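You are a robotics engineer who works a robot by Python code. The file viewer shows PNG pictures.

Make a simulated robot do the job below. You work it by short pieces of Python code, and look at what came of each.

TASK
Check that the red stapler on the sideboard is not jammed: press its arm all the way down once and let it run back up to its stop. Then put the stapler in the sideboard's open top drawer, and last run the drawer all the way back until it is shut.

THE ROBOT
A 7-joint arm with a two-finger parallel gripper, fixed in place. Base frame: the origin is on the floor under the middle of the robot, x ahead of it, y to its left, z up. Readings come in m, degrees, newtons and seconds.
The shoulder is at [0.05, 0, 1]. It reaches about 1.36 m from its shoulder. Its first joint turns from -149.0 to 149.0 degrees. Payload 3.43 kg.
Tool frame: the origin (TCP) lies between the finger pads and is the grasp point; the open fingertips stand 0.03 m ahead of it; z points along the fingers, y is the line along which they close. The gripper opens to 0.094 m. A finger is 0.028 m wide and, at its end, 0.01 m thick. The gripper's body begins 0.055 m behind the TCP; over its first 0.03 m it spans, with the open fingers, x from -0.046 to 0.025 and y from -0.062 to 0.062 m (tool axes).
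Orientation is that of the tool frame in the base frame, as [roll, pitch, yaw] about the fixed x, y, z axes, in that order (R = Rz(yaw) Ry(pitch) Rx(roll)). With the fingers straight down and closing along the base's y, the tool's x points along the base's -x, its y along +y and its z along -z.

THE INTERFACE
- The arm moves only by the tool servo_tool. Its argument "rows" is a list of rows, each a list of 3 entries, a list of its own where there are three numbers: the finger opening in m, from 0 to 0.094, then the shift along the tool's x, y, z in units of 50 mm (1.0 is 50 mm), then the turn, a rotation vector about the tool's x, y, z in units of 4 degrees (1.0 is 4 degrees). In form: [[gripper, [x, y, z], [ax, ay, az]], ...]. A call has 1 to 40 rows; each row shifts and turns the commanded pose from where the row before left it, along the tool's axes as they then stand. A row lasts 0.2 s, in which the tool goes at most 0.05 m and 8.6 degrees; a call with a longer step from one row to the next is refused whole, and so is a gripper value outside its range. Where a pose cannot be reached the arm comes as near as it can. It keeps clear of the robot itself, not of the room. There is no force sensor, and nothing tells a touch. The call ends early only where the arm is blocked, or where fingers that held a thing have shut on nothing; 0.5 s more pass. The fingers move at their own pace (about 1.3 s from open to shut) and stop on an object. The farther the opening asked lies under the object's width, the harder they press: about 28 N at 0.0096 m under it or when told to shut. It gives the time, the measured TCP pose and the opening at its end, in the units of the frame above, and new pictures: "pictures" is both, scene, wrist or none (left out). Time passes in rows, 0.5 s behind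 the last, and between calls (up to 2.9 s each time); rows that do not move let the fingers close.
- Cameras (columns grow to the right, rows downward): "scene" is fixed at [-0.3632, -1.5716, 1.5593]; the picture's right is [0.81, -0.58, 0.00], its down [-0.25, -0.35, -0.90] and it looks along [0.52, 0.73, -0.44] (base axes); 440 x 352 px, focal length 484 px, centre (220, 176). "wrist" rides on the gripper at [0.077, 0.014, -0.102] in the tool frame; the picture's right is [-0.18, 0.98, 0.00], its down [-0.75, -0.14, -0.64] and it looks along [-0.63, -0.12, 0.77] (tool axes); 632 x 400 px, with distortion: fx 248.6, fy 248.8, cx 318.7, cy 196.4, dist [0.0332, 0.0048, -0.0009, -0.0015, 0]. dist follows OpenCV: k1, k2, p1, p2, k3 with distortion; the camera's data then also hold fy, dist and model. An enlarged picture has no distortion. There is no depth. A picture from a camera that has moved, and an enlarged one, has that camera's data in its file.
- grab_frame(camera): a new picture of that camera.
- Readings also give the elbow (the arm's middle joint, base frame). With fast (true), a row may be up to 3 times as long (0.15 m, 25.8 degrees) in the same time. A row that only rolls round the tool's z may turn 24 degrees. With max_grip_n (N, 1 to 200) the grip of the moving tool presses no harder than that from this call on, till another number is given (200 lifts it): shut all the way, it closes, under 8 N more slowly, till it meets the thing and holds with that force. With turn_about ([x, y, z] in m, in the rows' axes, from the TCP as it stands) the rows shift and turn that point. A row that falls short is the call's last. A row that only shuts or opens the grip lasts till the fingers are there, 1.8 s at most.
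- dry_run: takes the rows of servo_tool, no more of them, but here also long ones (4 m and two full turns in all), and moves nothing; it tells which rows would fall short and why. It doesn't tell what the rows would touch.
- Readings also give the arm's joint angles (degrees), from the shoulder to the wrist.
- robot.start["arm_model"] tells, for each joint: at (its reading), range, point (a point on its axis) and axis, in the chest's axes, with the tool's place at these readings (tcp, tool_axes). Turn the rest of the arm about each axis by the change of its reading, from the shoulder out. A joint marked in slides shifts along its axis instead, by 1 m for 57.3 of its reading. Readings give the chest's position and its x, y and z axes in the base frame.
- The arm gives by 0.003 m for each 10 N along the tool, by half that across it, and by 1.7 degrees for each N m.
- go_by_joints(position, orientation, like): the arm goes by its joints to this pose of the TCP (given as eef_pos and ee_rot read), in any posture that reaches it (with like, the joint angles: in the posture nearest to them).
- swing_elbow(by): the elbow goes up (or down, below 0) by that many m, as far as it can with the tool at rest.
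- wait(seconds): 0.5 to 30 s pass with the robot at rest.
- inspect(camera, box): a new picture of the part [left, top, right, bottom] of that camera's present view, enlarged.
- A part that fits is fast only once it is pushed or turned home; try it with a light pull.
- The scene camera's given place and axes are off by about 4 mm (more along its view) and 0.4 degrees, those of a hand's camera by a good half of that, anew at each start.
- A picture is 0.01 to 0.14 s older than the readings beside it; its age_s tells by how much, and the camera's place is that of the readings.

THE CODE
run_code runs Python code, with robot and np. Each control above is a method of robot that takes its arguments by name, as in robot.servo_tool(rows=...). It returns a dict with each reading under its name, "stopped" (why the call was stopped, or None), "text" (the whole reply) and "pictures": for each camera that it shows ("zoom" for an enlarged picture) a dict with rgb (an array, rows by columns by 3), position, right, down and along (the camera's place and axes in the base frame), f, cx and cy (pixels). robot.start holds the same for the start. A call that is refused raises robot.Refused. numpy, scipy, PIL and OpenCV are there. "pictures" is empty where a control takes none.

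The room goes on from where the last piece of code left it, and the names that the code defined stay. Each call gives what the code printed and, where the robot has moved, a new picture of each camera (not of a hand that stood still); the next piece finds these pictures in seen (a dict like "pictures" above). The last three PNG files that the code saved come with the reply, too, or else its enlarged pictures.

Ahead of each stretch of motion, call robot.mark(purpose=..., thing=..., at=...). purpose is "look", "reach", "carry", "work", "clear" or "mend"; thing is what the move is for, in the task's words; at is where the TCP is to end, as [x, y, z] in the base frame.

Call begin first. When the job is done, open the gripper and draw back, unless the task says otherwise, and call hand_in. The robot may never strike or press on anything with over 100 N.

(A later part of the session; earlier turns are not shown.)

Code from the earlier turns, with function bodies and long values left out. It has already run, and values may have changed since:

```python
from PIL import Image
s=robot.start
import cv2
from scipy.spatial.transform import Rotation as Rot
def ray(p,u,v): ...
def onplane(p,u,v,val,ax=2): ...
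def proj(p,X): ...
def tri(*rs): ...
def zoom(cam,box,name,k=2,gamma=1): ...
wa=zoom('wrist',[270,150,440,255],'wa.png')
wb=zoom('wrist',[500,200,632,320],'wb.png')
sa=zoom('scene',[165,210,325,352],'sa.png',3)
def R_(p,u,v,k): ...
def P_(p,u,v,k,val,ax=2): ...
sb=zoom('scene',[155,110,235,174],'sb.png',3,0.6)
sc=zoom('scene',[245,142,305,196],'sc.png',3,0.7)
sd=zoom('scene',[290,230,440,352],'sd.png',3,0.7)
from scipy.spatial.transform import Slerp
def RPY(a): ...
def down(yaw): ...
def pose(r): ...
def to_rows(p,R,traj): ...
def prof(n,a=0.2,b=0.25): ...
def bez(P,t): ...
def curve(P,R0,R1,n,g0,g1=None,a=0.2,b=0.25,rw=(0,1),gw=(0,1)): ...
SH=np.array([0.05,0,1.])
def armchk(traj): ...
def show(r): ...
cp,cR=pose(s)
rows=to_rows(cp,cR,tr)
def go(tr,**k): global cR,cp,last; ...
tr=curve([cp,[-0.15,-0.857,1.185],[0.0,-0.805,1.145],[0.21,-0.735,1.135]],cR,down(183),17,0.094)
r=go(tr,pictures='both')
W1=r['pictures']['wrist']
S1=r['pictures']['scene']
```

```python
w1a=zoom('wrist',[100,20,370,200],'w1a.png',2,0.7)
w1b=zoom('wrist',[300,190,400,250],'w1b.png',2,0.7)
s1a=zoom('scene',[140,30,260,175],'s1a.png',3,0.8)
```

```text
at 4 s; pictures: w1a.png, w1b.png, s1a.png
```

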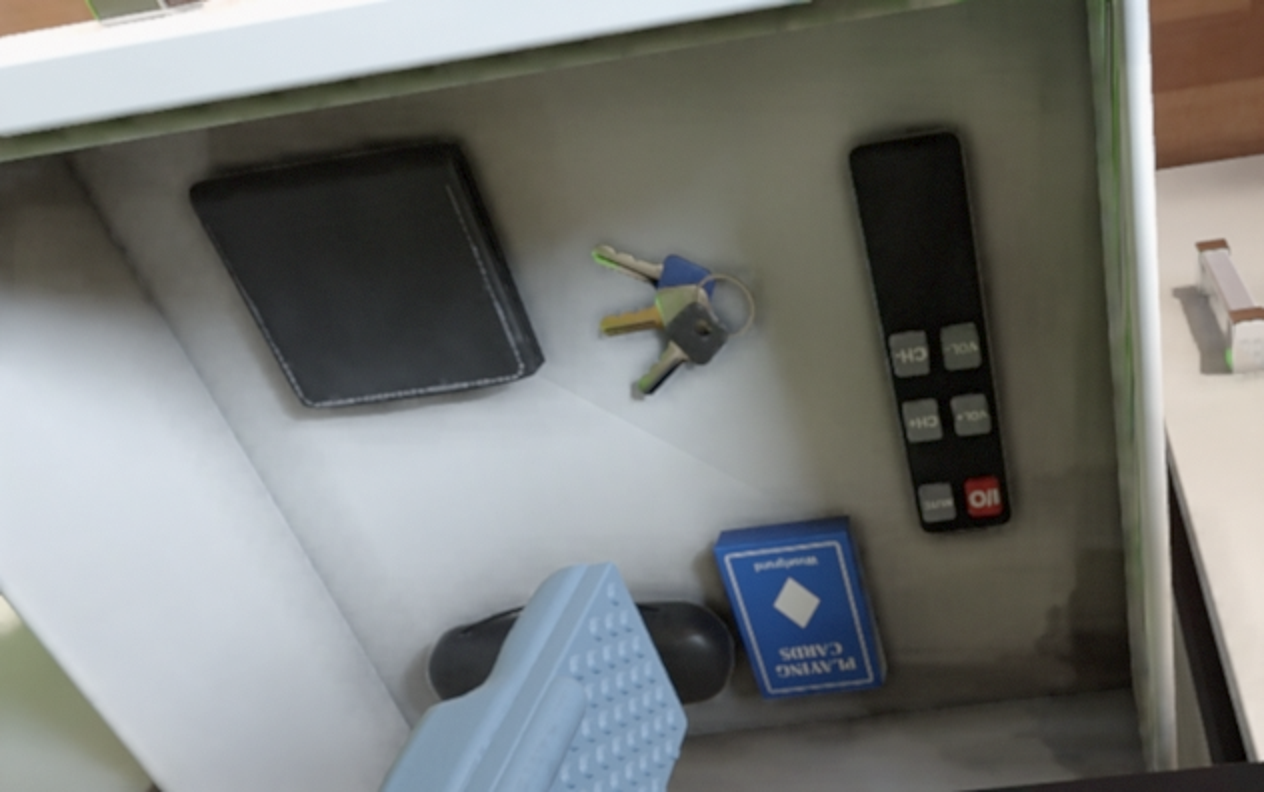

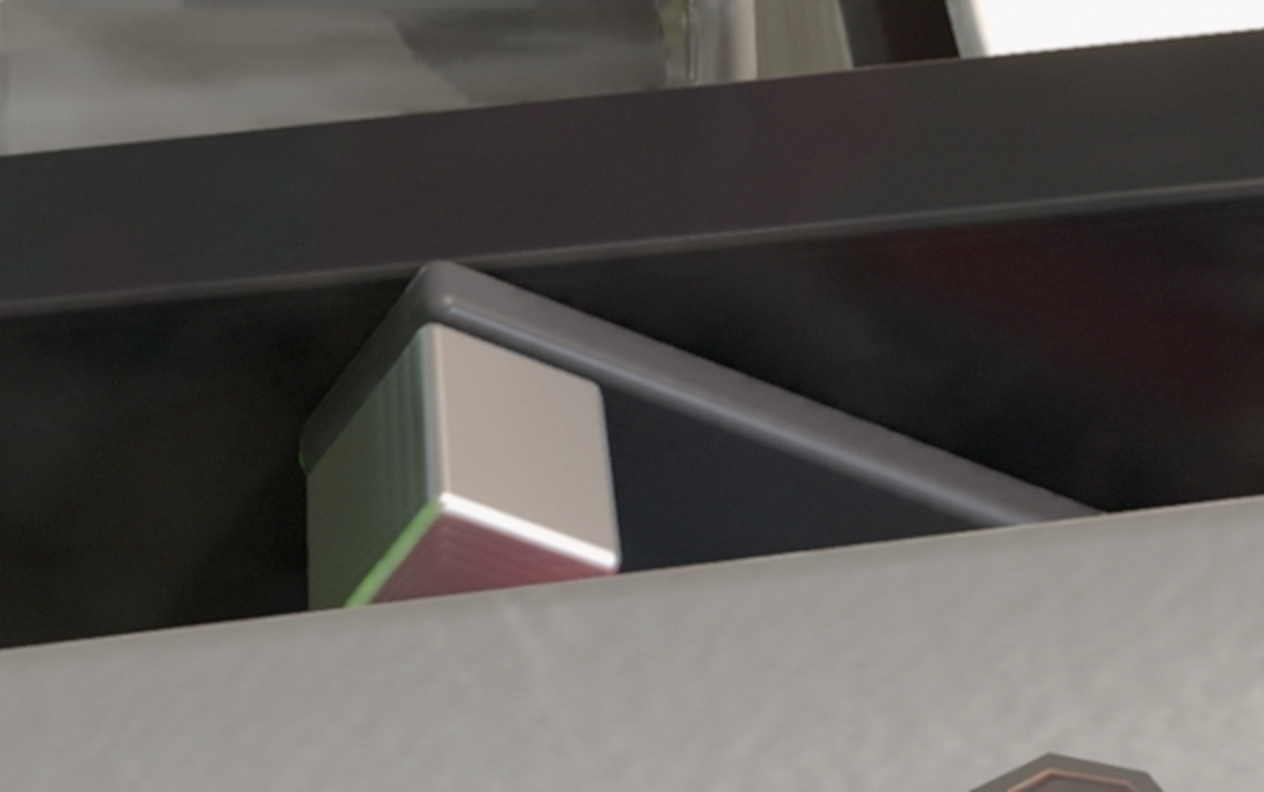

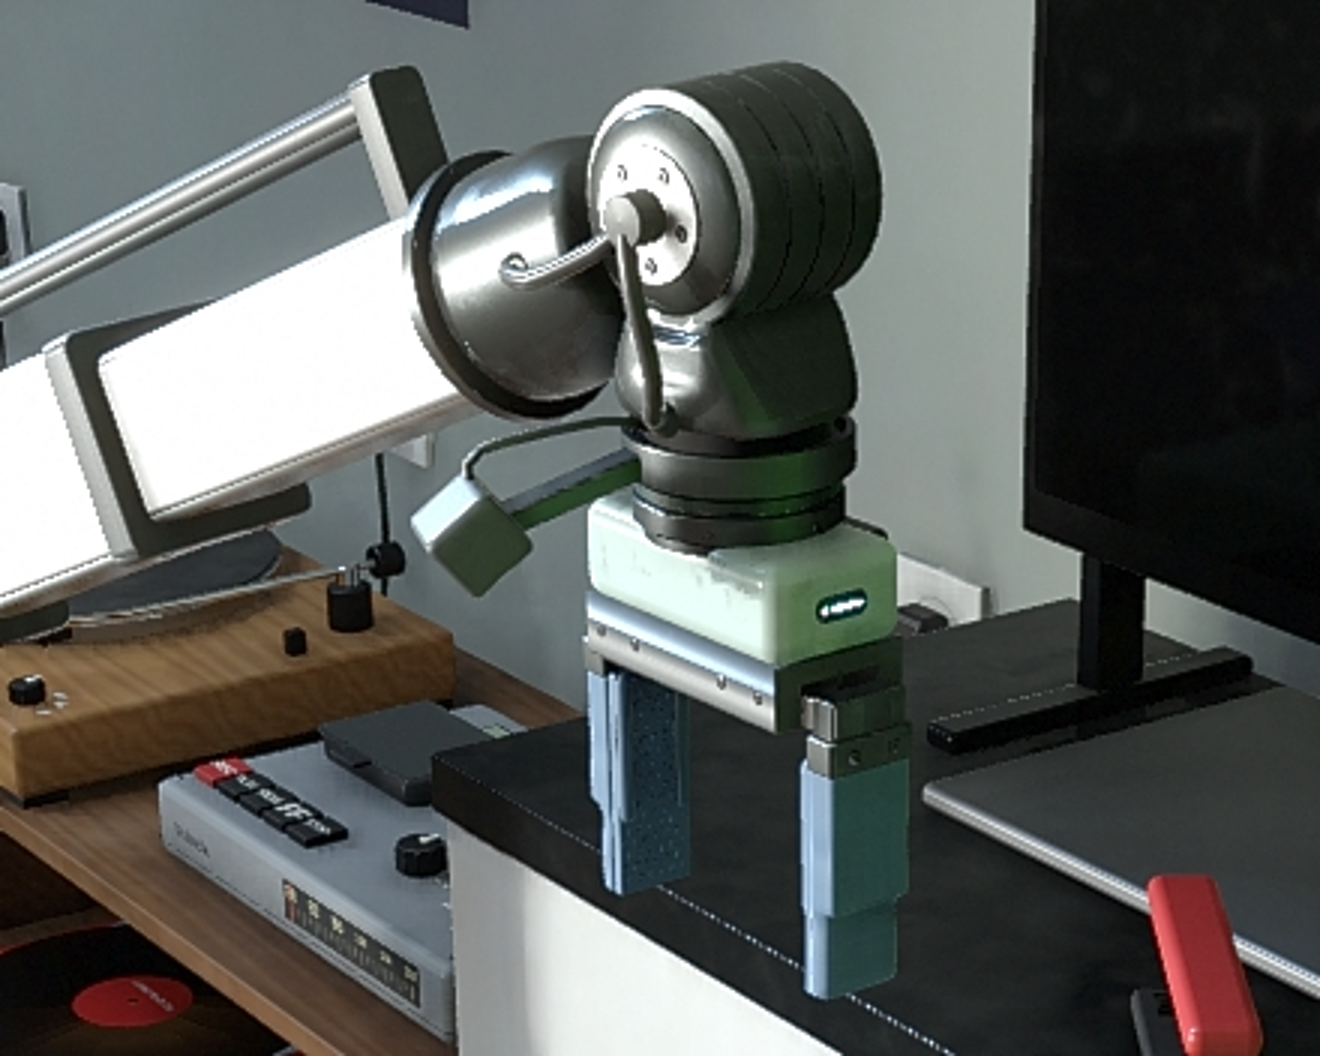

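```python
from scipy.optimize import least_squares
VIEW={'W0':pose(s),'W1':pose(r)}
OBS=[]
def ob(name,view,p,u,v,k,sig=2.): OBS.append((name,view,p,(u+.5)/k-.5,(v+.5)/k-.5,sig/k))
KNOWN={}
def known(name,view,t): KNOWN[name]=VIEW[view][0]+VIEW[view][1].apply(t)
ob('postL','S',sa,337,650,3);ob('postL','W0',wa,795,423,2)
ob('postR','S',sa,665,968,3);ob('postR','W0',wa,406,473,2)
ob('tc','S',sb,228,389,3,3);ob('tc','W0',wb,970,531,2,3)
ob('tcl','S',sb,231,517,3,4);ob('tcl','W0',wb,928,481,2,4)
ob('diam','S',sa,1098,502,3);ob('diam','W1',w1a,797,602,2)
ob('c1','S',sa,1090,592,3,3);ob('c1','W1',w1a,714,548,2,3)
ob('c2','S',sa,1145,403,3,3);ob('c2','W1',w1a,882,686,2,3)
ob('c3','S',sa,1277,490,3,3);ob('c3','W1',w1a,764,698,2,3)
ob('c1b','S',sa,1089,628,3,3);ob('c1b','W1',w1a,722,531,2,3)
ob('c4b','S',sa,961,531,3,3);ob('c4b','W1',w1a,849,516,2,3)
ob('io','S',sa,817,404,3,3);ob('io','W1',w1a,984,498,2,3)
ob('blkTL','S',sc,598,732,3,4);ob('blkTL','W1',w1b,443,500,2,4)
ob('blkBL','S',sc,587,924,3,4);ob('blkBL','W1',w1b,432,323,2,4)
ob('blkTF','S',sc,575,655,3,5);ob('blkTF','W1',w1b,618,565,2,5)
ob('fTL','S',sa,180,83,3,3);ob('fTL','W1',W1,747,5,2,3)
for n,t,uv in (('f1',[.014,-.057,.03],(826,1000)),('f2',[-.014,-.057,.03],(897,978)),('f3',[.014,.047,.03],(620,895)),('f4',[-.014,.047,.03],(691,875))):
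    known(n,'W1',t);ob(n,'S',s1a,*uv,3,4)
def corr(p,view,x=None):
    x=XC if x is None else x
    q=dict(p)
    if view=='S': dR=Rot.from_rotvec(x[3:6]);dp=x[:3]
    else:
        Rt=VIEW[view][1];dR=Rot.from_rotvec(Rt.apply(x[9:12]));dp=Rt.apply(x[6:9])
        if view in VN:
            i=12+6*VN.index(view);dR=Rot.from_rotvec(x[i+3:i+6])*dR;dp=dp+x[i:i+3]
    q['position']=p['position']+dp
    for a in('right','down','along'): q[a]=dR.apply(np.array(p[a]))
    return q
def BA(verbose=True):
    global XC,VN,PT
    VN=list(VIEW);nc=12+6*len(VN)
    names=[n for n in dict.fromkeys(o[0] for o in OBS) if n not in KNOWN]
    X0=[tri(*[ray(o[2],o[3],o[4]) for o in OBS if o[0]==n])[0] for n in names]
    sg=np.r_[[.004]*3,[np.radians(.35)]*3,[.002]*3,[np.radians(.22)]*3,([.0004]*3+[np.radians(.07)]*3)*len(VN)]
    def f(x):
        P=dict(zip(names,x[nc:].reshape(-1,3)));P.update(KNOWN)
        return np.r_[x[:nc]/sg,np.concatenate([(proj(corr(p,v,x),P[n])[0]-[a,b])/sig for n,v,p,a,b,sig in OBS])]
    o=least_squares(f,np.r_[np.zeros(nc),np.ravel(X0)],loss='soft_l1',f_scale=2,x_scale=.003)
    XC=o.x[:nc];PT=dict(zip(names,o.x[nc:].reshape(-1,3)))
    sd_=np.sqrt(np.diag(np.linalg.inv(o.jac.T@o.jac)))[nc:].reshape(-1,3)
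    print('scene',XC[:3],np.degrees(XC[3:6]),'wrist',XC[6:9],np.degrees(XC[9:12]))
    res=o.fun[nc:].reshape(-1,2)
    for i,n in enumerate(names+list(KNOWN)):
        print(n,PT.get(n,KNOWN.get(n)),(sd_[i]*1000).round(1) if i<len(names) else '',[(ob_[1],res[j].round(1).tolist()) for j,ob_ in enumerate(OBS) if ob_[0]==n])
BA()
```

```text
scene [-0.0012  0.0005 -0.002 ] [-0.1137  0.3996 -0.0774] wrist [-0.0002  0.0002 -0.0005] [ 0.011  -0.1355 -0.0614]
postL [ 0.11   -0.8304  0.814 ] [2.5 3.4 3.5] [('S', [0.0, -0.0]), ('W0', [-0.0, -0.0])]
postR [ 0.1109 -0.9931  0.8128] [2.6 2.8 3.6] [('S', [-0.0, 0.1]), ('W0', [0.0, 0.1])]
tc [ 0.3947 -0.2068  0.958 ] [ 7.1 11.4  5.5] [('S', [-0.0, 0.4]), ('W0', [0.3, 0.8])]
tcl [ 0.3967 -0.2017  0.928 ] [ 7.4 11.9  6.1] [('S', [0.0, -0.6]), ('W0', [-0.4, -1.0])]
diam [ 0.4106 -0.8634  0.7538] [2.3 2.2 3. ] [('S', [-0.1, 0.1]), ('W1', [-0.0, 0.2])]
c1 [ 0.3755 -0.8959  0.7524] [2.4 2.3 3.1] [('S', [0.2, -0.2]), ('W1', [0.1, -0.4])]
c2 [ 0.4666 -0.8312  0.7535] [2.8 2.5 3.5] [('S', [0.1, -0.1]), ('W1', [0.0, -0.3])]
c3 [ 0.4668 -0.8959  0.7538] [2.8 2.4 3.4] [('S', [-0.2, 0.1]), ('W1', [-0.0, 0.3])]
c1b [ 0.3763 -0.8956  0.7358] [2.4 2.3 3.2] [('S', [-0.2, 0.1]), ('W1', [-0.1, 0.3])]
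c4b [ 0.3763 -0.8309  0.7362] [2.4 2.4 3.2] [('S', [-0.1, 0.0]), ('W1', [-0.0, 0.1])]
io [ 0.3665 -0.7621  0.755 ] [2.4 2.5 3.2] [('S', [-0.1, 0.0]), ('W1', [-0.0, 0.1])]
blkTL [ 0.3954 -0.7374  0.9964] [1.9 2.  1.9] [('S', [-0.1, 0.2]), ('W1', [-0.0, 0.2])]
blkBL [ 0.3953 -0.7374  0.9679] [1.9 2.  2. ] [('S', [0.1, -0.1]), ('W1', [0.0, -0.1])]
blkTF [ 0.408  -0.7185  0.9969] [2.1 2.1 2.1] [('S', [0.2, -0.2]), ('W1', [0.0, -0.2])]
fTL [ 0.1542 -0.6739  0.9261] [1.7 2.4 2.2] [('S', [0.2, -0.0]), ('W1', [0.1, -0.1])]
f1 [ 0.1983 -0.7918  1.1063]  [('S', [-0.6, 0.3])]
f2 [ 0.2263 -0.7905  1.1063]  [('S', [-0.4, -0.4])]
f3 [ 0.1934 -0.688   1.1057]  [('S', [0.6, 0.3])]
f4 [ 0.2214 -0.6866  1.1058]  [('S', [0.3, -0.2])]
at 4 s; pictures: none, as the robot has not moved
```

```python
c=corr(w1a,'W1');ZF=0.735
print('wallet',[P_(c,u,v,2,z) for u,v,z in((305,408,.752),(535,378,.752),(545,360,ZF),(190,190,.752),(455,140,ZF))])
print('keys',[P_(c,u,v,2,ZF+.005) for u,v in((637,396),(595,252),(755,305))])
print('case',[P_(c,u,v,2,ZF+.012) for u,v in((445,632),(520,607),(660,601),(735,650),(428,665))])
print('remote',[P_(c,u,v,2,ZF+.015) for u,v in((920,530),(850,150))])
print('right wall floor',[P_(c,u,v,2,ZF) for u,v in((125,255),(405,720))], 'left',P_(c,1130,688,2,ZF))
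c0=corr(W1,'W1')
print('left wall top',tri(R_(corr(sa,'S'),310,182,3),R_(c0,703,50,2)))
print('wall tops',P_(c0,715,385,2,.895),P_(c0,705,30,2,.895),P_(c0,20,125,2,.895),P_(c0,283,430,2,.895))
print('left wall top scene',P_(corr(sa,'S'),310,182,3,-.70,1),P_(corr(sa,'S'),790,0,3,-.70,1))
print('right wall top scene',P_(corr(sd,'S'),235,900,3,.895),P_(corr(sd,'S'),960,462,3,.895))
print('front corners',P_(corr(sa,'S'),146,95,3,.926),P_(corr(sa,'S'),1132,908,3,.926),P_(corr(sa,'S'),1172,886,3,.926))
cb=corr(w1b,'W1');print('top edge',P_(cb,0,307,2,.957),P_(cb,1263,186,2,.957),'lower',P_(cb,0,156,2,.927),P_(cb,1263,29,2,.927))
cs=corr(sc,'S');print('top edge',P_(cs,0,655,3,.957),P_(cs,690,1052,3,.957))
print('base L',P_(cb,450,305,2,.966),P_(cb,1010,520,2,.966),P_(cs,462,468,3,.967), 'blockTR',P_(cs,826,728,3,.9964))
# left door plane
print('door', tri(R_(corr(sb,'S'),262,545,3),R_(corr(wb,'W0'),893,472,2)))
# ortho
xs=np.arange(0.10,0.52,.0005);ys=np.arange(-0.66,-1.16,-.0005)
G=np.stack(np.meshgrid(xs[::-1],ys,indexing='ij'),-1);G=np.concatenate([G,np.full(G.shape[:2]+(1,),ZF+.005)],-1)
uv=proj(c,G.reshape(-1,3)).reshape(G.shape[:2]+(2,)).astype(np.float32)
im=cv2.remap(w1a['rgb'],uv[...,0],uv[...,1],cv2.INTER_CUBIC)
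for x in np.arange(.15,.52,.05):
    v=int((xs[-1]-x)/.0005);cv2.line(im,(0,v),(999,v),(255,255,0),1);cv2.putText(im,'%.2f'%x,(0,v),0,.5,(255,0,0))
for y in np.arange(-.7,-1.16,-.05):
    u=int((ys[0]-y)/.0005);cv2.line(im,(u,0),(u,839),(255,255,0),1);cv2.putText(im,'%.2f'%y,(u,15),0,.5,(255,0,0))
Image.fromarray(im).save('ortho.png')
```

```text
wallet [array([ 0.284 , -1.0569,  0.752 ]), array([ 0.285 , -0.9495,  0.752 ]), array([ 0.2832, -0.9497,  0.735 ]), array([ 0.1951, -1.0551,  0.752 ]), array([ 0.1949, -0.9509,  0.735 ])]
keys [array([ 0.3029, -0.9124,  0.74  ]), array([ 0.2415, -0.9089,  0.74  ]), array([ 0.2714, -0.8483,  0.74  ])]
case [array([ 0.4074, -1.0515,  0.747 ]), array([ 0.3982, -1.0065,  0.747 ]), array([ 0.4043, -0.9343,  0.747 ]), array([ 0.4384, -0.9049,  0.747 ]), array([ 0.4258, -1.0698,  0.747 ])]
remote [array([ 0.3812, -0.7954,  0.75  ]), array([ 0.217 , -0.7934,  0.75  ])]
right wall floor [array([ 0.2168, -1.1091,  0.735 ]), array([ 0.467 , -1.1087,  0.735 ])] left [ 0.4995 -0.6997  0.735 ]
left wall top (array([ 0.1805, -0.6967,  0.8878]), [np.float64(0.008007401059609792), np.float64(0.008007401059609827)])
wall tops [ 0.418 -0.695  0.895] [ 0.164  -0.6918  0.895 ] [ 0.1635 -1.0993  0.895 ] [ 0.4192 -1.1031  0.895 ]
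left wall top scene [ 0.1878 -0.7     0.8877] [ 0.4002 -0.7     0.8862]
right wall top scene [ 0.1723 -1.1201  0.895 ] [ 0.4236 -1.1204  0.895 ]
front corners [ 0.1411 -0.6735  0.926 ] [ 0.1415 -1.1315  0.926 ] [ 0.1546 -1.1319  0.926 ]
top edge [ 0.3962 -0.7906  0.957 ] [ 0.3964 -0.6374  0.957 ] lower [ 0.3974 -0.7927  0.927 ] [ 0.3976 -0.6301  0.927 ]
top edge [ 0.3959 -0.609   0.957 ] [ 0.3962 -0.7577  0.957 ]
base L [ 0.3945 -0.735   0.966 ] [ 0.4418 -0.6679  0.966 ] [ 0.4769 -0.6158  0.967 ] blockTR [ 0.4209 -0.7541  0.9964]
door (array([ 0.3981, -0.2117,  0.9237]), [np.float64(0.0003615910292308236), np.float64(0.0003615910292308055)])
at 4 s; pictures: ortho.png
```

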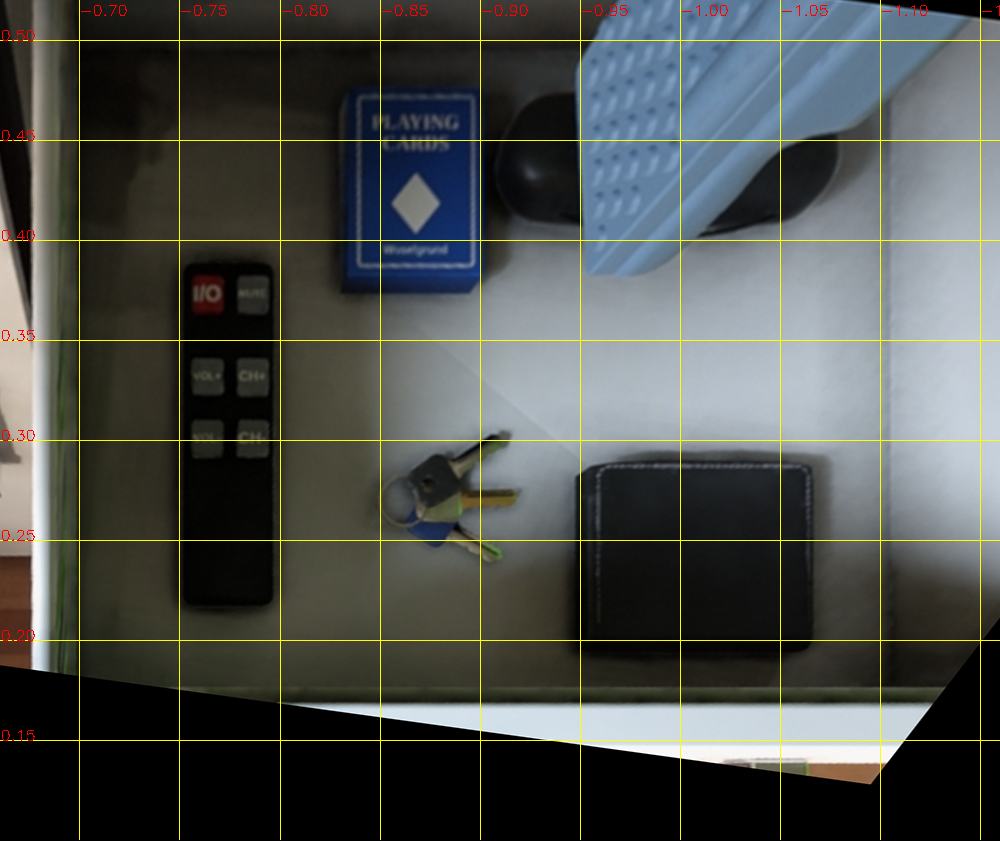

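```python
O=np.array([0.408,-0.7457,0.957]);th=np.radians(55.5);A=np.array([np.cos(th),np.sin(th),0]);N=np.array([-A[1],A[0],0])
o,d=R_(cs,600,160,3)
for a in(.12,.13,.14,.15):
    X=o+d*(a-(o-O)@A)/(d@A);print(a,X,(X-O)@N)
```

```text
0.12 [ 0.4743 -0.6457  1.0273] 0.002011161384665107
0.13 [ 0.4811 -0.6382  1.023 ] 0.000661831091114374
0.14 [ 0.4879 -0.6307  1.0188] -0.00068749920243618
0.15 [ 0.4946 -0.6232  1.0145] -0.002036829495986775
at 4 s; pictures: none, as the robot has not moved
```

```python
robot.mark(purpose='reach',thing='red stapler',at=[0.477,-0.645,1.07])
tr=curve([cp,[0.425,-0.66,1.092]],cR,down(200),8,0.094,a=.3,b=.35)
r=go(tr,pictures='both');VIEW['W2']=pose(r)
W2=r['pictures']['wrist']
print(proj(W2,[O,O+A*.15,O+A*.15+[0,0,.065],O+[0,0,.05]]))
uv=proj(W2,[O,O+A*.15,O+A*.15+[0,0,.065],O+[0,0,.05]]);lo=uv.min(0)-35;hi=uv.max(0)+35
w2a=zoom('wrist',[int(lo[0]),max(0,int(lo[1])),int(hi[0]),int(hi[1])],'w2a.png',2,0.7)
```

```text
{'stopped': None, 'time': 5.8, 'eef_pos': [0.4246, -0.6609, 1.0938], 'ee_rot': [179.9, 0.0, -160.0], 'width': 0.094, 'joint angles': [60.4, 111.1, 9.0, 9.0, 0.0, -111.1, -80.4]}
cmd [ 0.425 -0.66   1.092] err mm [-0.4 -0.9  1.8] rot err [0.094  0.0342 0.    ]
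[[222.628   57.0595]
 [343.3585 163.4992]
 [348.6724 201.706 ]
 [201.402   73.0802]]
at 6 s; pictures: scene, wrist, w2a.png
```

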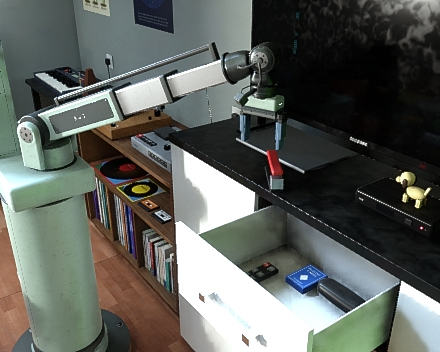

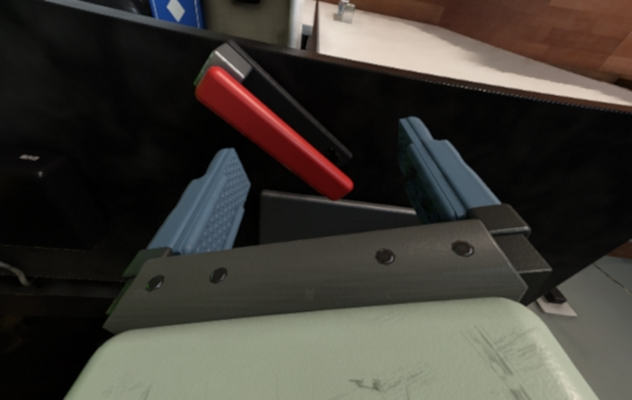

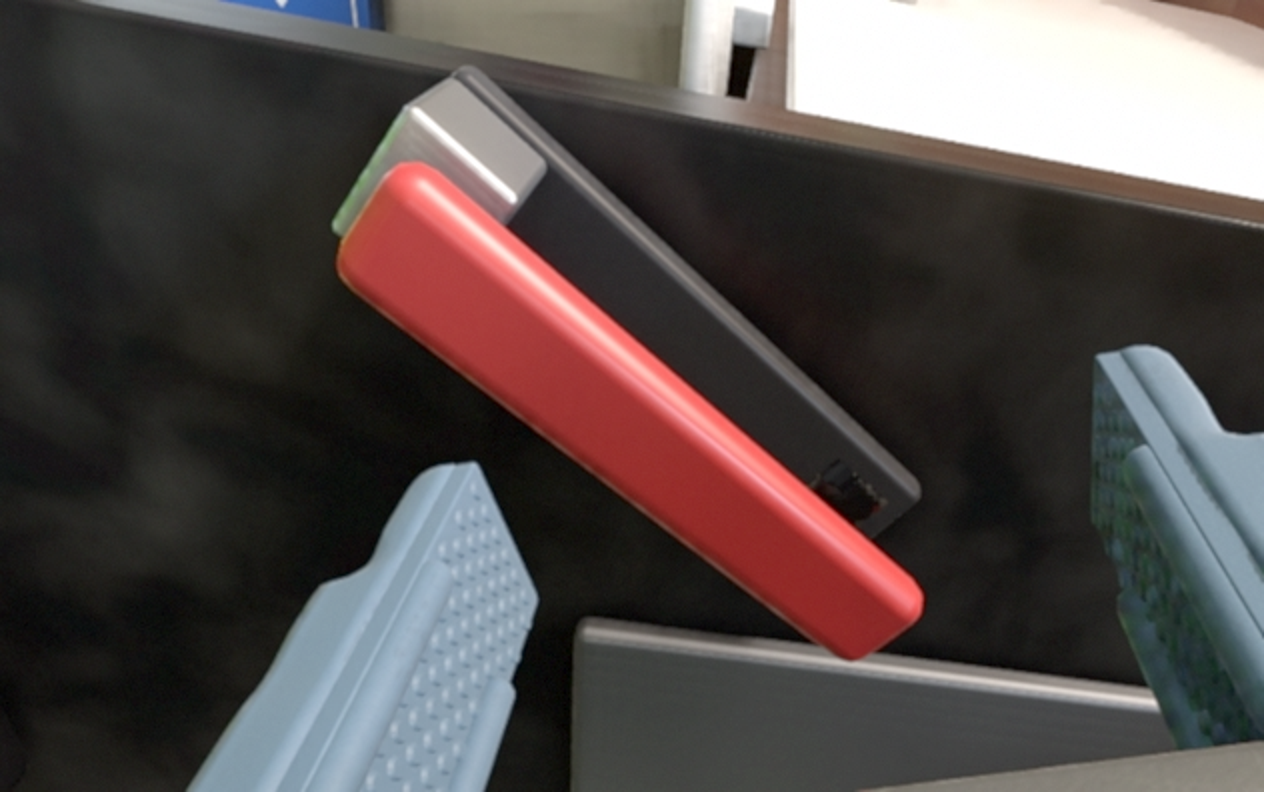

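```python
ob('blkTL','W2',w2a,411,108,2,3);ob('blkBL','W2',w2a,453,76,2,3);ob('blkTF','W2',w2a,515,200,2,3)
ob('blkTR','W2',w2a,333,226,2,4);ob('blkTR','S',sc,826,728,3,4)
ob('blkBF','W2',w2a,547,165,2,3);ob('blkBF','W1',w1b,599,384,2,4)
BA()
c2=corr(w2a,'W2');cs=corr(sc,'S');cb=corr(w1b,'W1')
print('base front left',tri(R_(c2,918,495,2),R_(cs,464,468,3)))
print('laptop',tri(R_(c2,582,622,2),R_(cs,1237,620,3)))
def redmask(p):
    im=p['rgb'].astype(float);m=((im[...,0]-im[...,1]>25)&(im[...,0]>1.25*im[...,1])&(im[...,0]>1.2*im[...,2])).astype(np.uint8)
    return m
def contour(m):
    cs_,_=cv2.findContours(m,cv2.RETR_EXTERNAL,cv2.CHAIN_APPROX_NONE);return max(cs_,key=cv2.contourArea)[:,0].astype(float)
im=w2a['rgb'].astype(float);m2=((im[...,0]>1.9*im[...,1])&(im[...,0]>70)|((im[...,0]>200)&(im[...,0]-im[...,1]>45))).astype(np.uint8)
im=sc['rgb'].astype(float);ms=((im[...,0]>1.9*im[...,1])&(im[...,0]>110)|((im[...,0]>200)&(im[...,0]-im[...,1]>45))).astype(np.uint8)
dirs=np.array([[np.cos(a),np.sin(a)] for a in np.linspace(0,2*np.pi,72,endpoint=False)])
SIL=[(c2,contour(m2)),(cs,contour(ms))]
rng=np.random.default_rng(0);sph=rng.normal(size=(300,3));sph/=np.linalg.norm(sph,axis=1)[:,None]
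import itertools
sg8=np.array(list(itertools.product([-1,1],repeat=3)))
def boxpts(x):
    R=Rot.from_euler('ZY',[x[3],-x[4]]);h=x[5:8]-x[8]
    return x[:3]+R.apply(((sg8*h)[:,None]+sph[None]*x[8]).reshape(-1,3))
def fs(x,SIL=None):
    P=boxpts(x)
    return np.concatenate([(proj(c_,P)@dirs.T).max(0)-(ct@dirs.T).max(0)-.3 for c_,ct in SIL])
x0=np.r_[O+A*.078+[0,0,.05],th,.1,.066,.014,.007,.004]
o=least_squares(fs,x0,x_scale=[.001]*3+[.01]*2+[.001]*4,loss='soft_l1',diff_step=1e-4,args=(SIL,))
XB=o.x;print(XB,np.degrees(XB[3:5]),np.abs(o.fun).mean())
w2b=zoom('wrist',[300,125,375,205],'w2b.png',2,0.5)
```

```text
scene [-0.0016  0.0008 -0.0022] [-0.1117  0.379  -0.1068] wrist [-0.0003  0.001  -0.0002] [ 0.0213 -0.1713  0.0642]
postL [ 0.1098 -0.831   0.8148] [2.4 2.8 3. ] [('S', [0.0, -0.1]), ('W0', [-0.1, -0.1])]
postR [ 0.1106 -0.9936  0.8134] [2.5 2.4 3.1] [('S', [-0.0, 0.1]), ('W0', [0.1, 0.1])]
tc [ 0.3929 -0.211   0.9599] [6.  9.1 4.6] [('S', [-0.0, 0.4]), ('W0', [0.3, 0.8])]
tcl [ 0.3948 -0.206   0.9301] [6.4 9.6 5.1] [('S', [0.0, -0.6]), ('W0', [-0.4, -1.1])]
diam [ 0.4107 -0.8635  0.754 ] [2.1 2.  2.4] [('S', [-0.1, 0.1]), ('W1', [-0.0, 0.2])]
c1 [ 0.3756 -0.896   0.7526] [2.3 2.1 2.6] [('S', [0.2, -0.1]), ('W1', [0.1, -0.4])]
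c2 [ 0.4667 -0.8315  0.7537] [2.6 2.2 3. ] [('S', [0.2, -0.1]), ('W1', [0.0, -0.3])]
c3 [ 0.4668 -0.8962  0.7541] [2.6 2.2 2.9] [('S', [-0.2, 0.1]), ('W1', [-0.0, 0.3])]
c1b [ 0.3765 -0.8957  0.7359] [2.3 2.1 2.7] [('S', [-0.2, 0.1]), ('W1', [-0.1, 0.3])]
c4b [ 0.3765 -0.831   0.7362] [2.3 2.2 2.8] [('S', [-0.1, 0.0]), ('W1', [-0.0, 0.1])]
io [ 0.3668 -0.7622  0.7551] [2.2 2.2 2.8] [('S', [-0.0, 0.0]), ('W1', [-0.0, 0.0])]
blkTL [ 0.3958 -0.7375  0.9964] [1.3 1.5 1.4] [('S', [0.0, 0.2]), ('W1', [-0.0, 0.3]), ('W2', [0.2, -0.2])]
blkBL [ 0.3953 -0.7375  0.9682] [1.3 1.5 1.4] [('S', [-0.1, -0.2]), ('W1', [-0.3, -0.3]), ('W2', [0.1, 0.3])]
blkTF [ 0.4087 -0.7186  0.9969] [1.4 1.5 1.5] [('S', [0.6, -0.2]), ('W1', [0.1, 0.0]), ('W2', [0.3, -0.4])]
fTL [ 0.1547 -0.6734  0.9258] [1.6 2.2 2.1] [('S', [0.2, -0.0]), ('W1', [0.1, -0.1])]
blkTR [ 0.4201 -0.7551  0.997 ] [1.4 1.6 1.5] [('W2', [-0.2, 0.3]), ('S', [-0.2, 0.1])]
blkBF [ 0.4094 -0.7184  0.9672] [1.5 1.6 1.8] [('W2', [0.1, -0.0]), ('W1', [-0.1, 0.0])]
f1 [ 0.1983 -0.7918  1.1063]  [('S', [-0.6, 0.3])]
f2 [ 0.2263 -0.7905  1.1063]  [('S', [-0.5, -0.4])]
f3 [ 0.1934 -0.688   1.1057]  [('S', [0.5, 0.3])]
f4 [ 0.2214 -0.6866  1.1058]  [('S', [0.2, -0.1])]
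base front left (array([ 0.478 , -0.6161,  0.9671]), [np.float64(0.00045812782083046546), np.float64(0.000458127820830222)])
laptop (array([ 0.5453, -0.7093,  0.9597]), [np.float64(0.0006753420794866203), np.float64(0.0006753420794864614)])
[ 0.4517 -0.6831  1.0105  0.96   -0.0172  0.0723  0.0136  0.0078  0.0057] [55.0049 -0.9829] 0.4474077510546126
at 6 s; pictures: w2b.png
```

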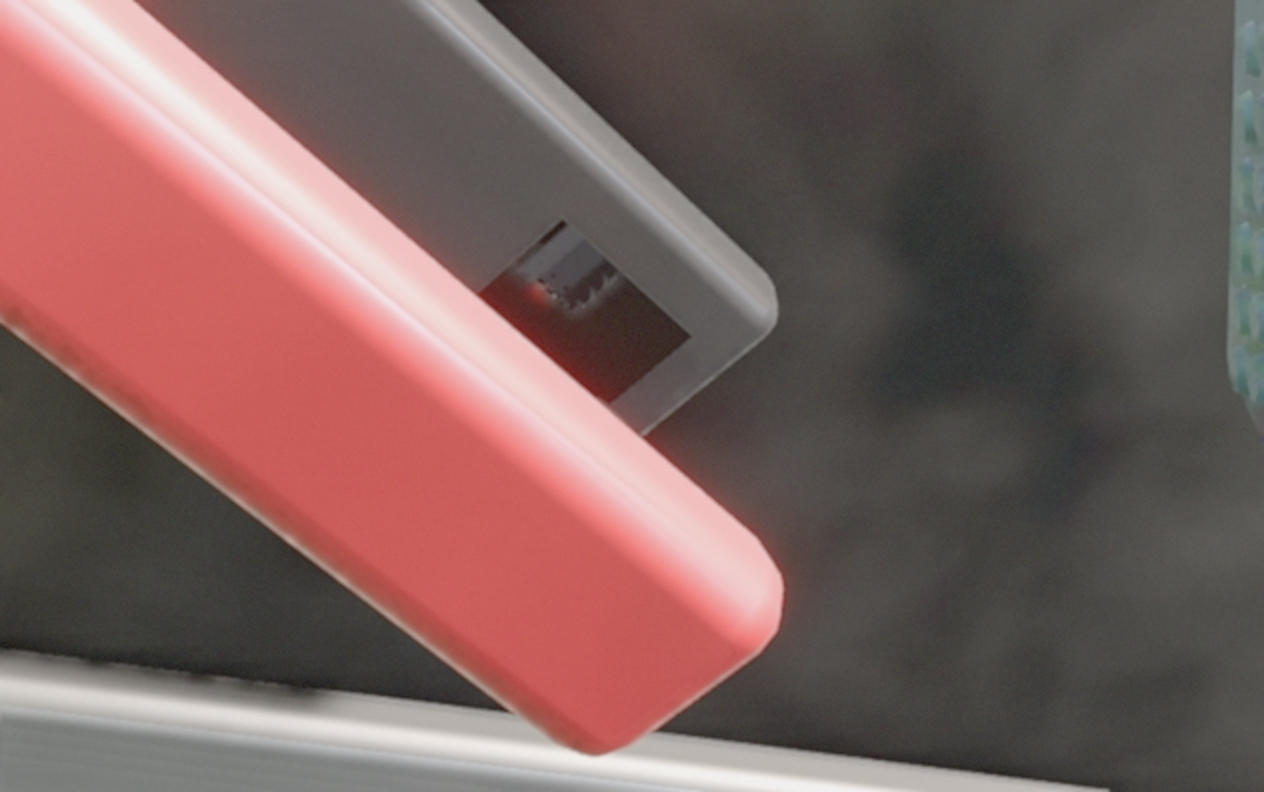

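```python
th=np.radians(55);A=np.array([np.cos(th),np.sin(th),0]);N=np.array([-A[1],A[0],0])
C=np.array([0.4517,-0.6831,0]);Z=np.array([0,0,1.])
PP=C+0.056*A
robot.mark(purpose='reach',thing="stapler's arm",at=(PP+Z*1.06).tolist())
tr=curve([cp,PP+Z*1.092,PP+Z*1.06],cR,down(235),9,0.0,a=.25,b=.3,rw=(0,.95))
r=go(tr,pictures='both');VIEW['W3']=pose(r)
s3=zoom('scene',[235,130,315,194],'s3.png',3,0.7)
w3=zoom('wrist',[230,20,410,200],'w3.png',2,0.7)
```

```text
{'stopped': None, 'time': 7.8, 'eef_pos': [0.4844, -0.6365, 1.062], 'ee_rot': [-179.8, -0.1, -125.0], 'width': 0.0, 'joint angles': [55.7, 108.8, 8.9, 9.0, -0.1, -108.6, -110.7]}
cmd [ 0.4838 -0.6372  1.06  ] err mm [0.5797 0.7275 2.    ] rot err [-0.1966 -0.1065  0.0002]
at 8 s; pictures: scene, wrist, s3.png, w3.png
```

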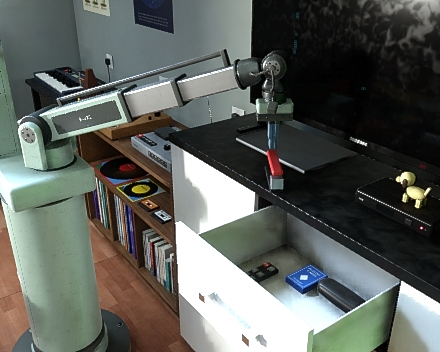

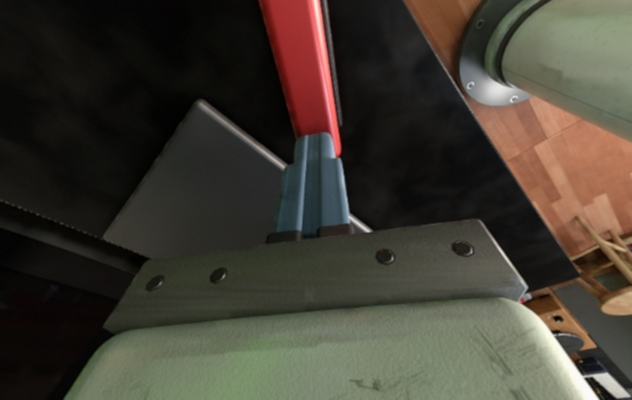

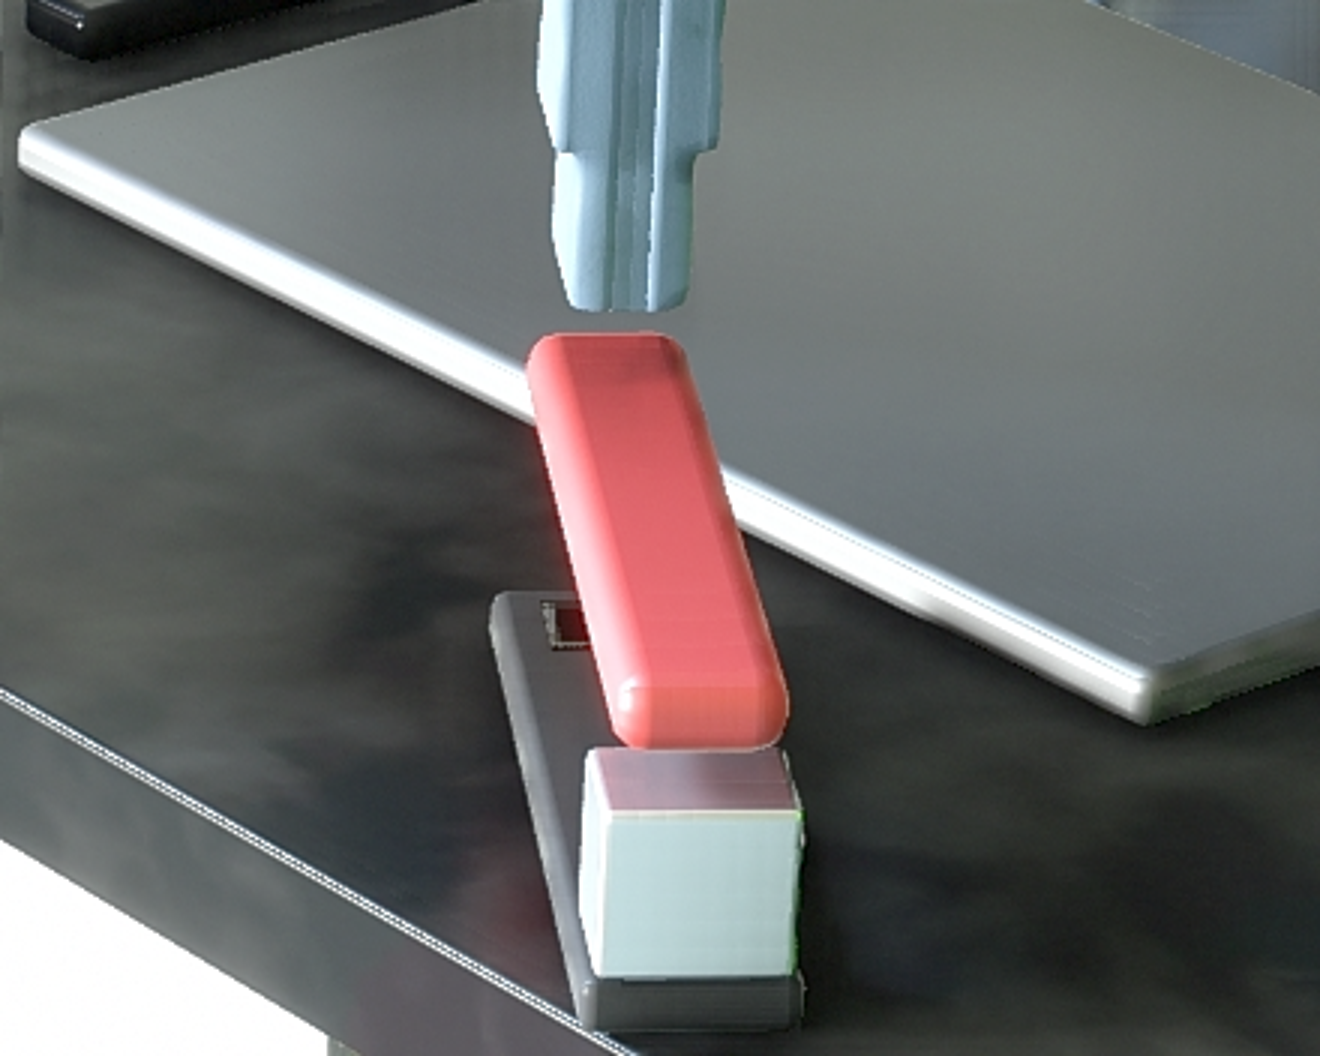

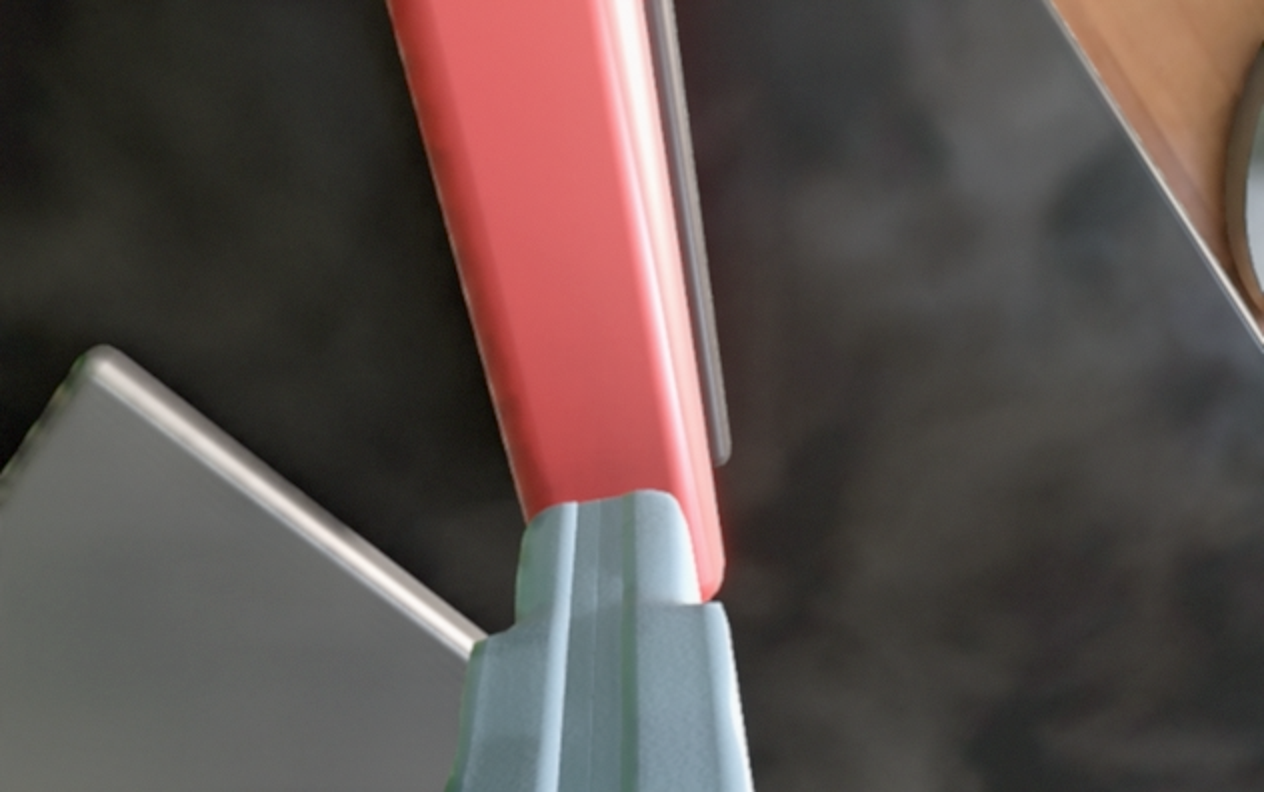

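```python
robot.mark(purpose='work',thing="stapler's arm",at=(PP+Z*1.02).tolist())
tr=curve([cp,PP+Z*1.021],cR,cR,7,0.0,a=.2,b=.4)
r=go(tr,pictures='both');VIEW['W4']=pose(r)
s4=zoom('scene',[235,130,315,194],'s4.png',3,0.7)
w4=zoom('wrist',[230,20,410,200],'w4.png',2,0.7)
```

```text
{'stopped': None, 'time': 9.4, 'eef_pos': [0.4856, -0.6355, 1.0318], 'ee_rot': [-179.7, -0.2, -125.0], 'width': 0.0, 'joint angles': [55.5, 106.7, 8.7, 8.7, -0.1, -106.4, -110.6]}
cmd [ 0.4838 -0.6372  1.021 ] err mm [ 1.7797  1.7275 10.8   ] rot err [-0.3359 -0.131   0.0005]
at 9 s; pictures: scene, wrist, s4.png, w4.png
```

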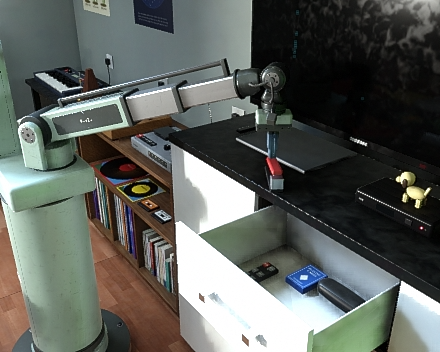

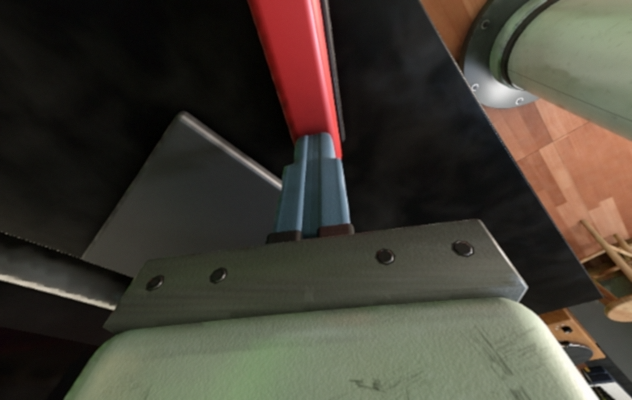

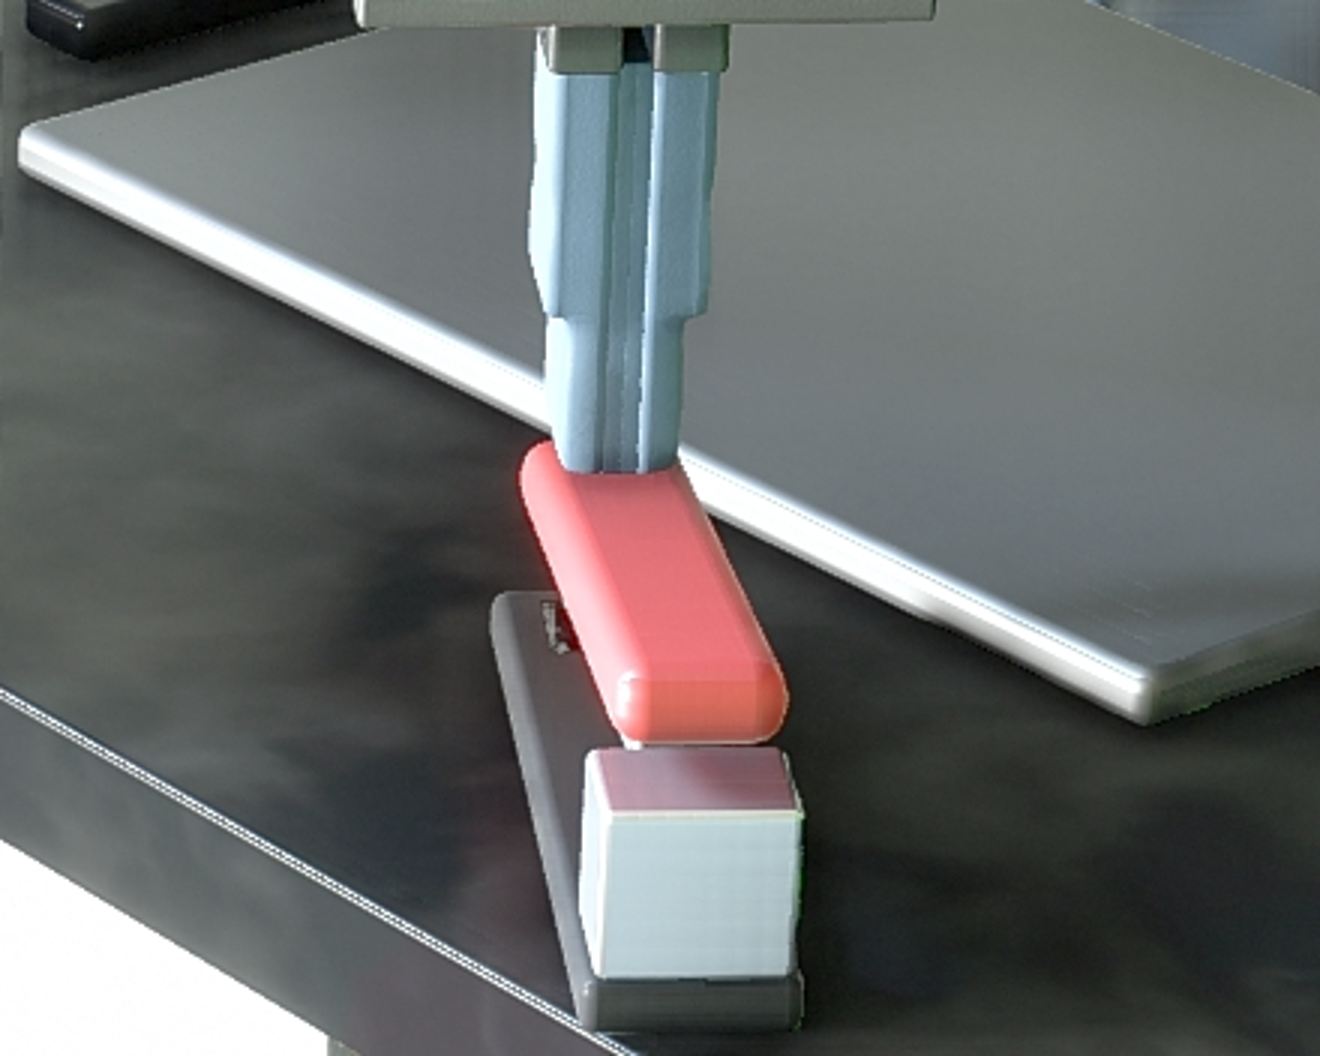

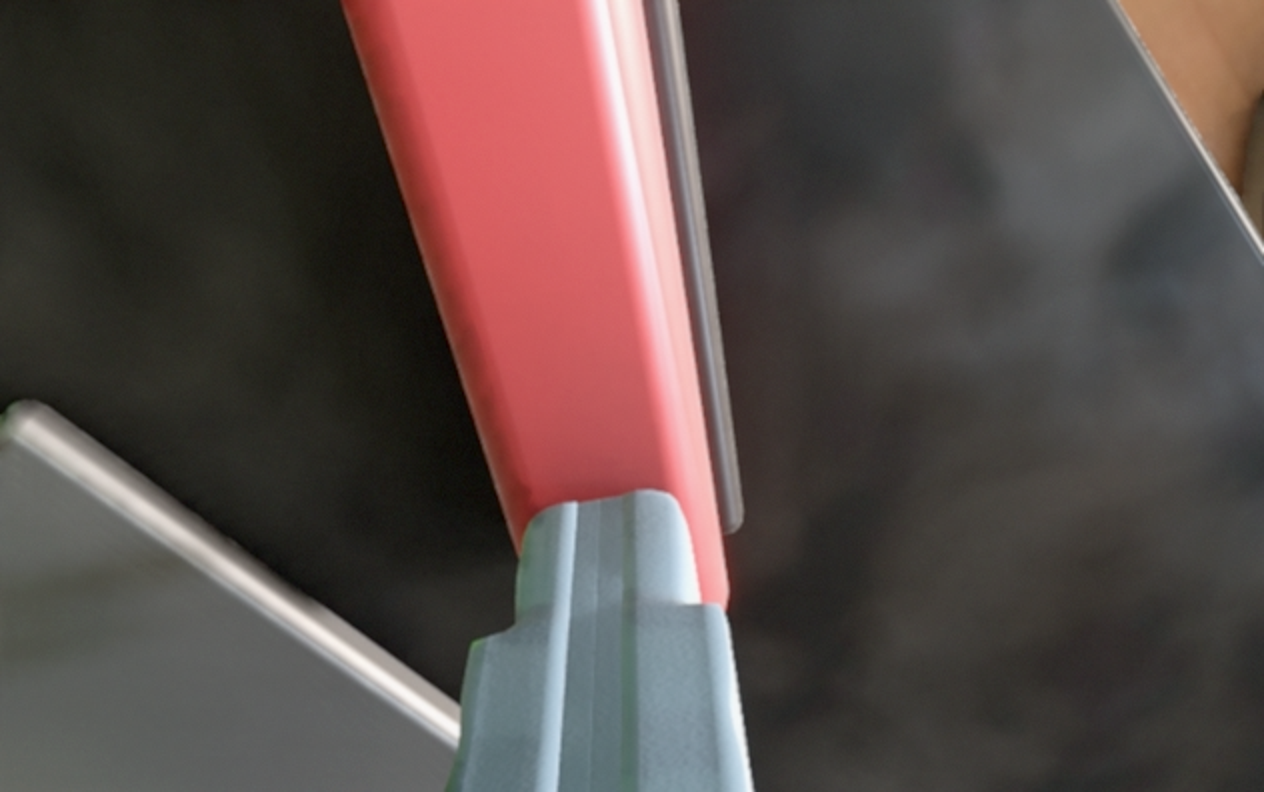

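```python
tr=[(0.,PP+Z*z,cR) for z in(1.017,1.0145,1.013)]
r=go(tr,pictures='both');VIEW['W5']=pose(r)
s5=zoom('scene',[235,130,315,194],'s5.png',3,0.7)
w5=zoom('wrist',[230,20,410,200],'w5.png',2,0.7)
```

```text
{'stopped': None, 'time': 10.3, 'eef_pos': [0.4863, -0.6343, 1.0257], 'ee_rot': [-179.7, -0.4, -124.9], 'width': 0.0, 'joint angles': [55.5, 106.3, 8.6, 8.7, -0.1, -106.0, -110.6]}
cmd [ 0.4838 -0.6372  1.013 ] err mm [ 2.4797  2.9275 12.7   ] rot err [-0.4997 -0.0168  0.101 ]
at 10 s; pictures: scene, wrist, s5.png, w5.png
```

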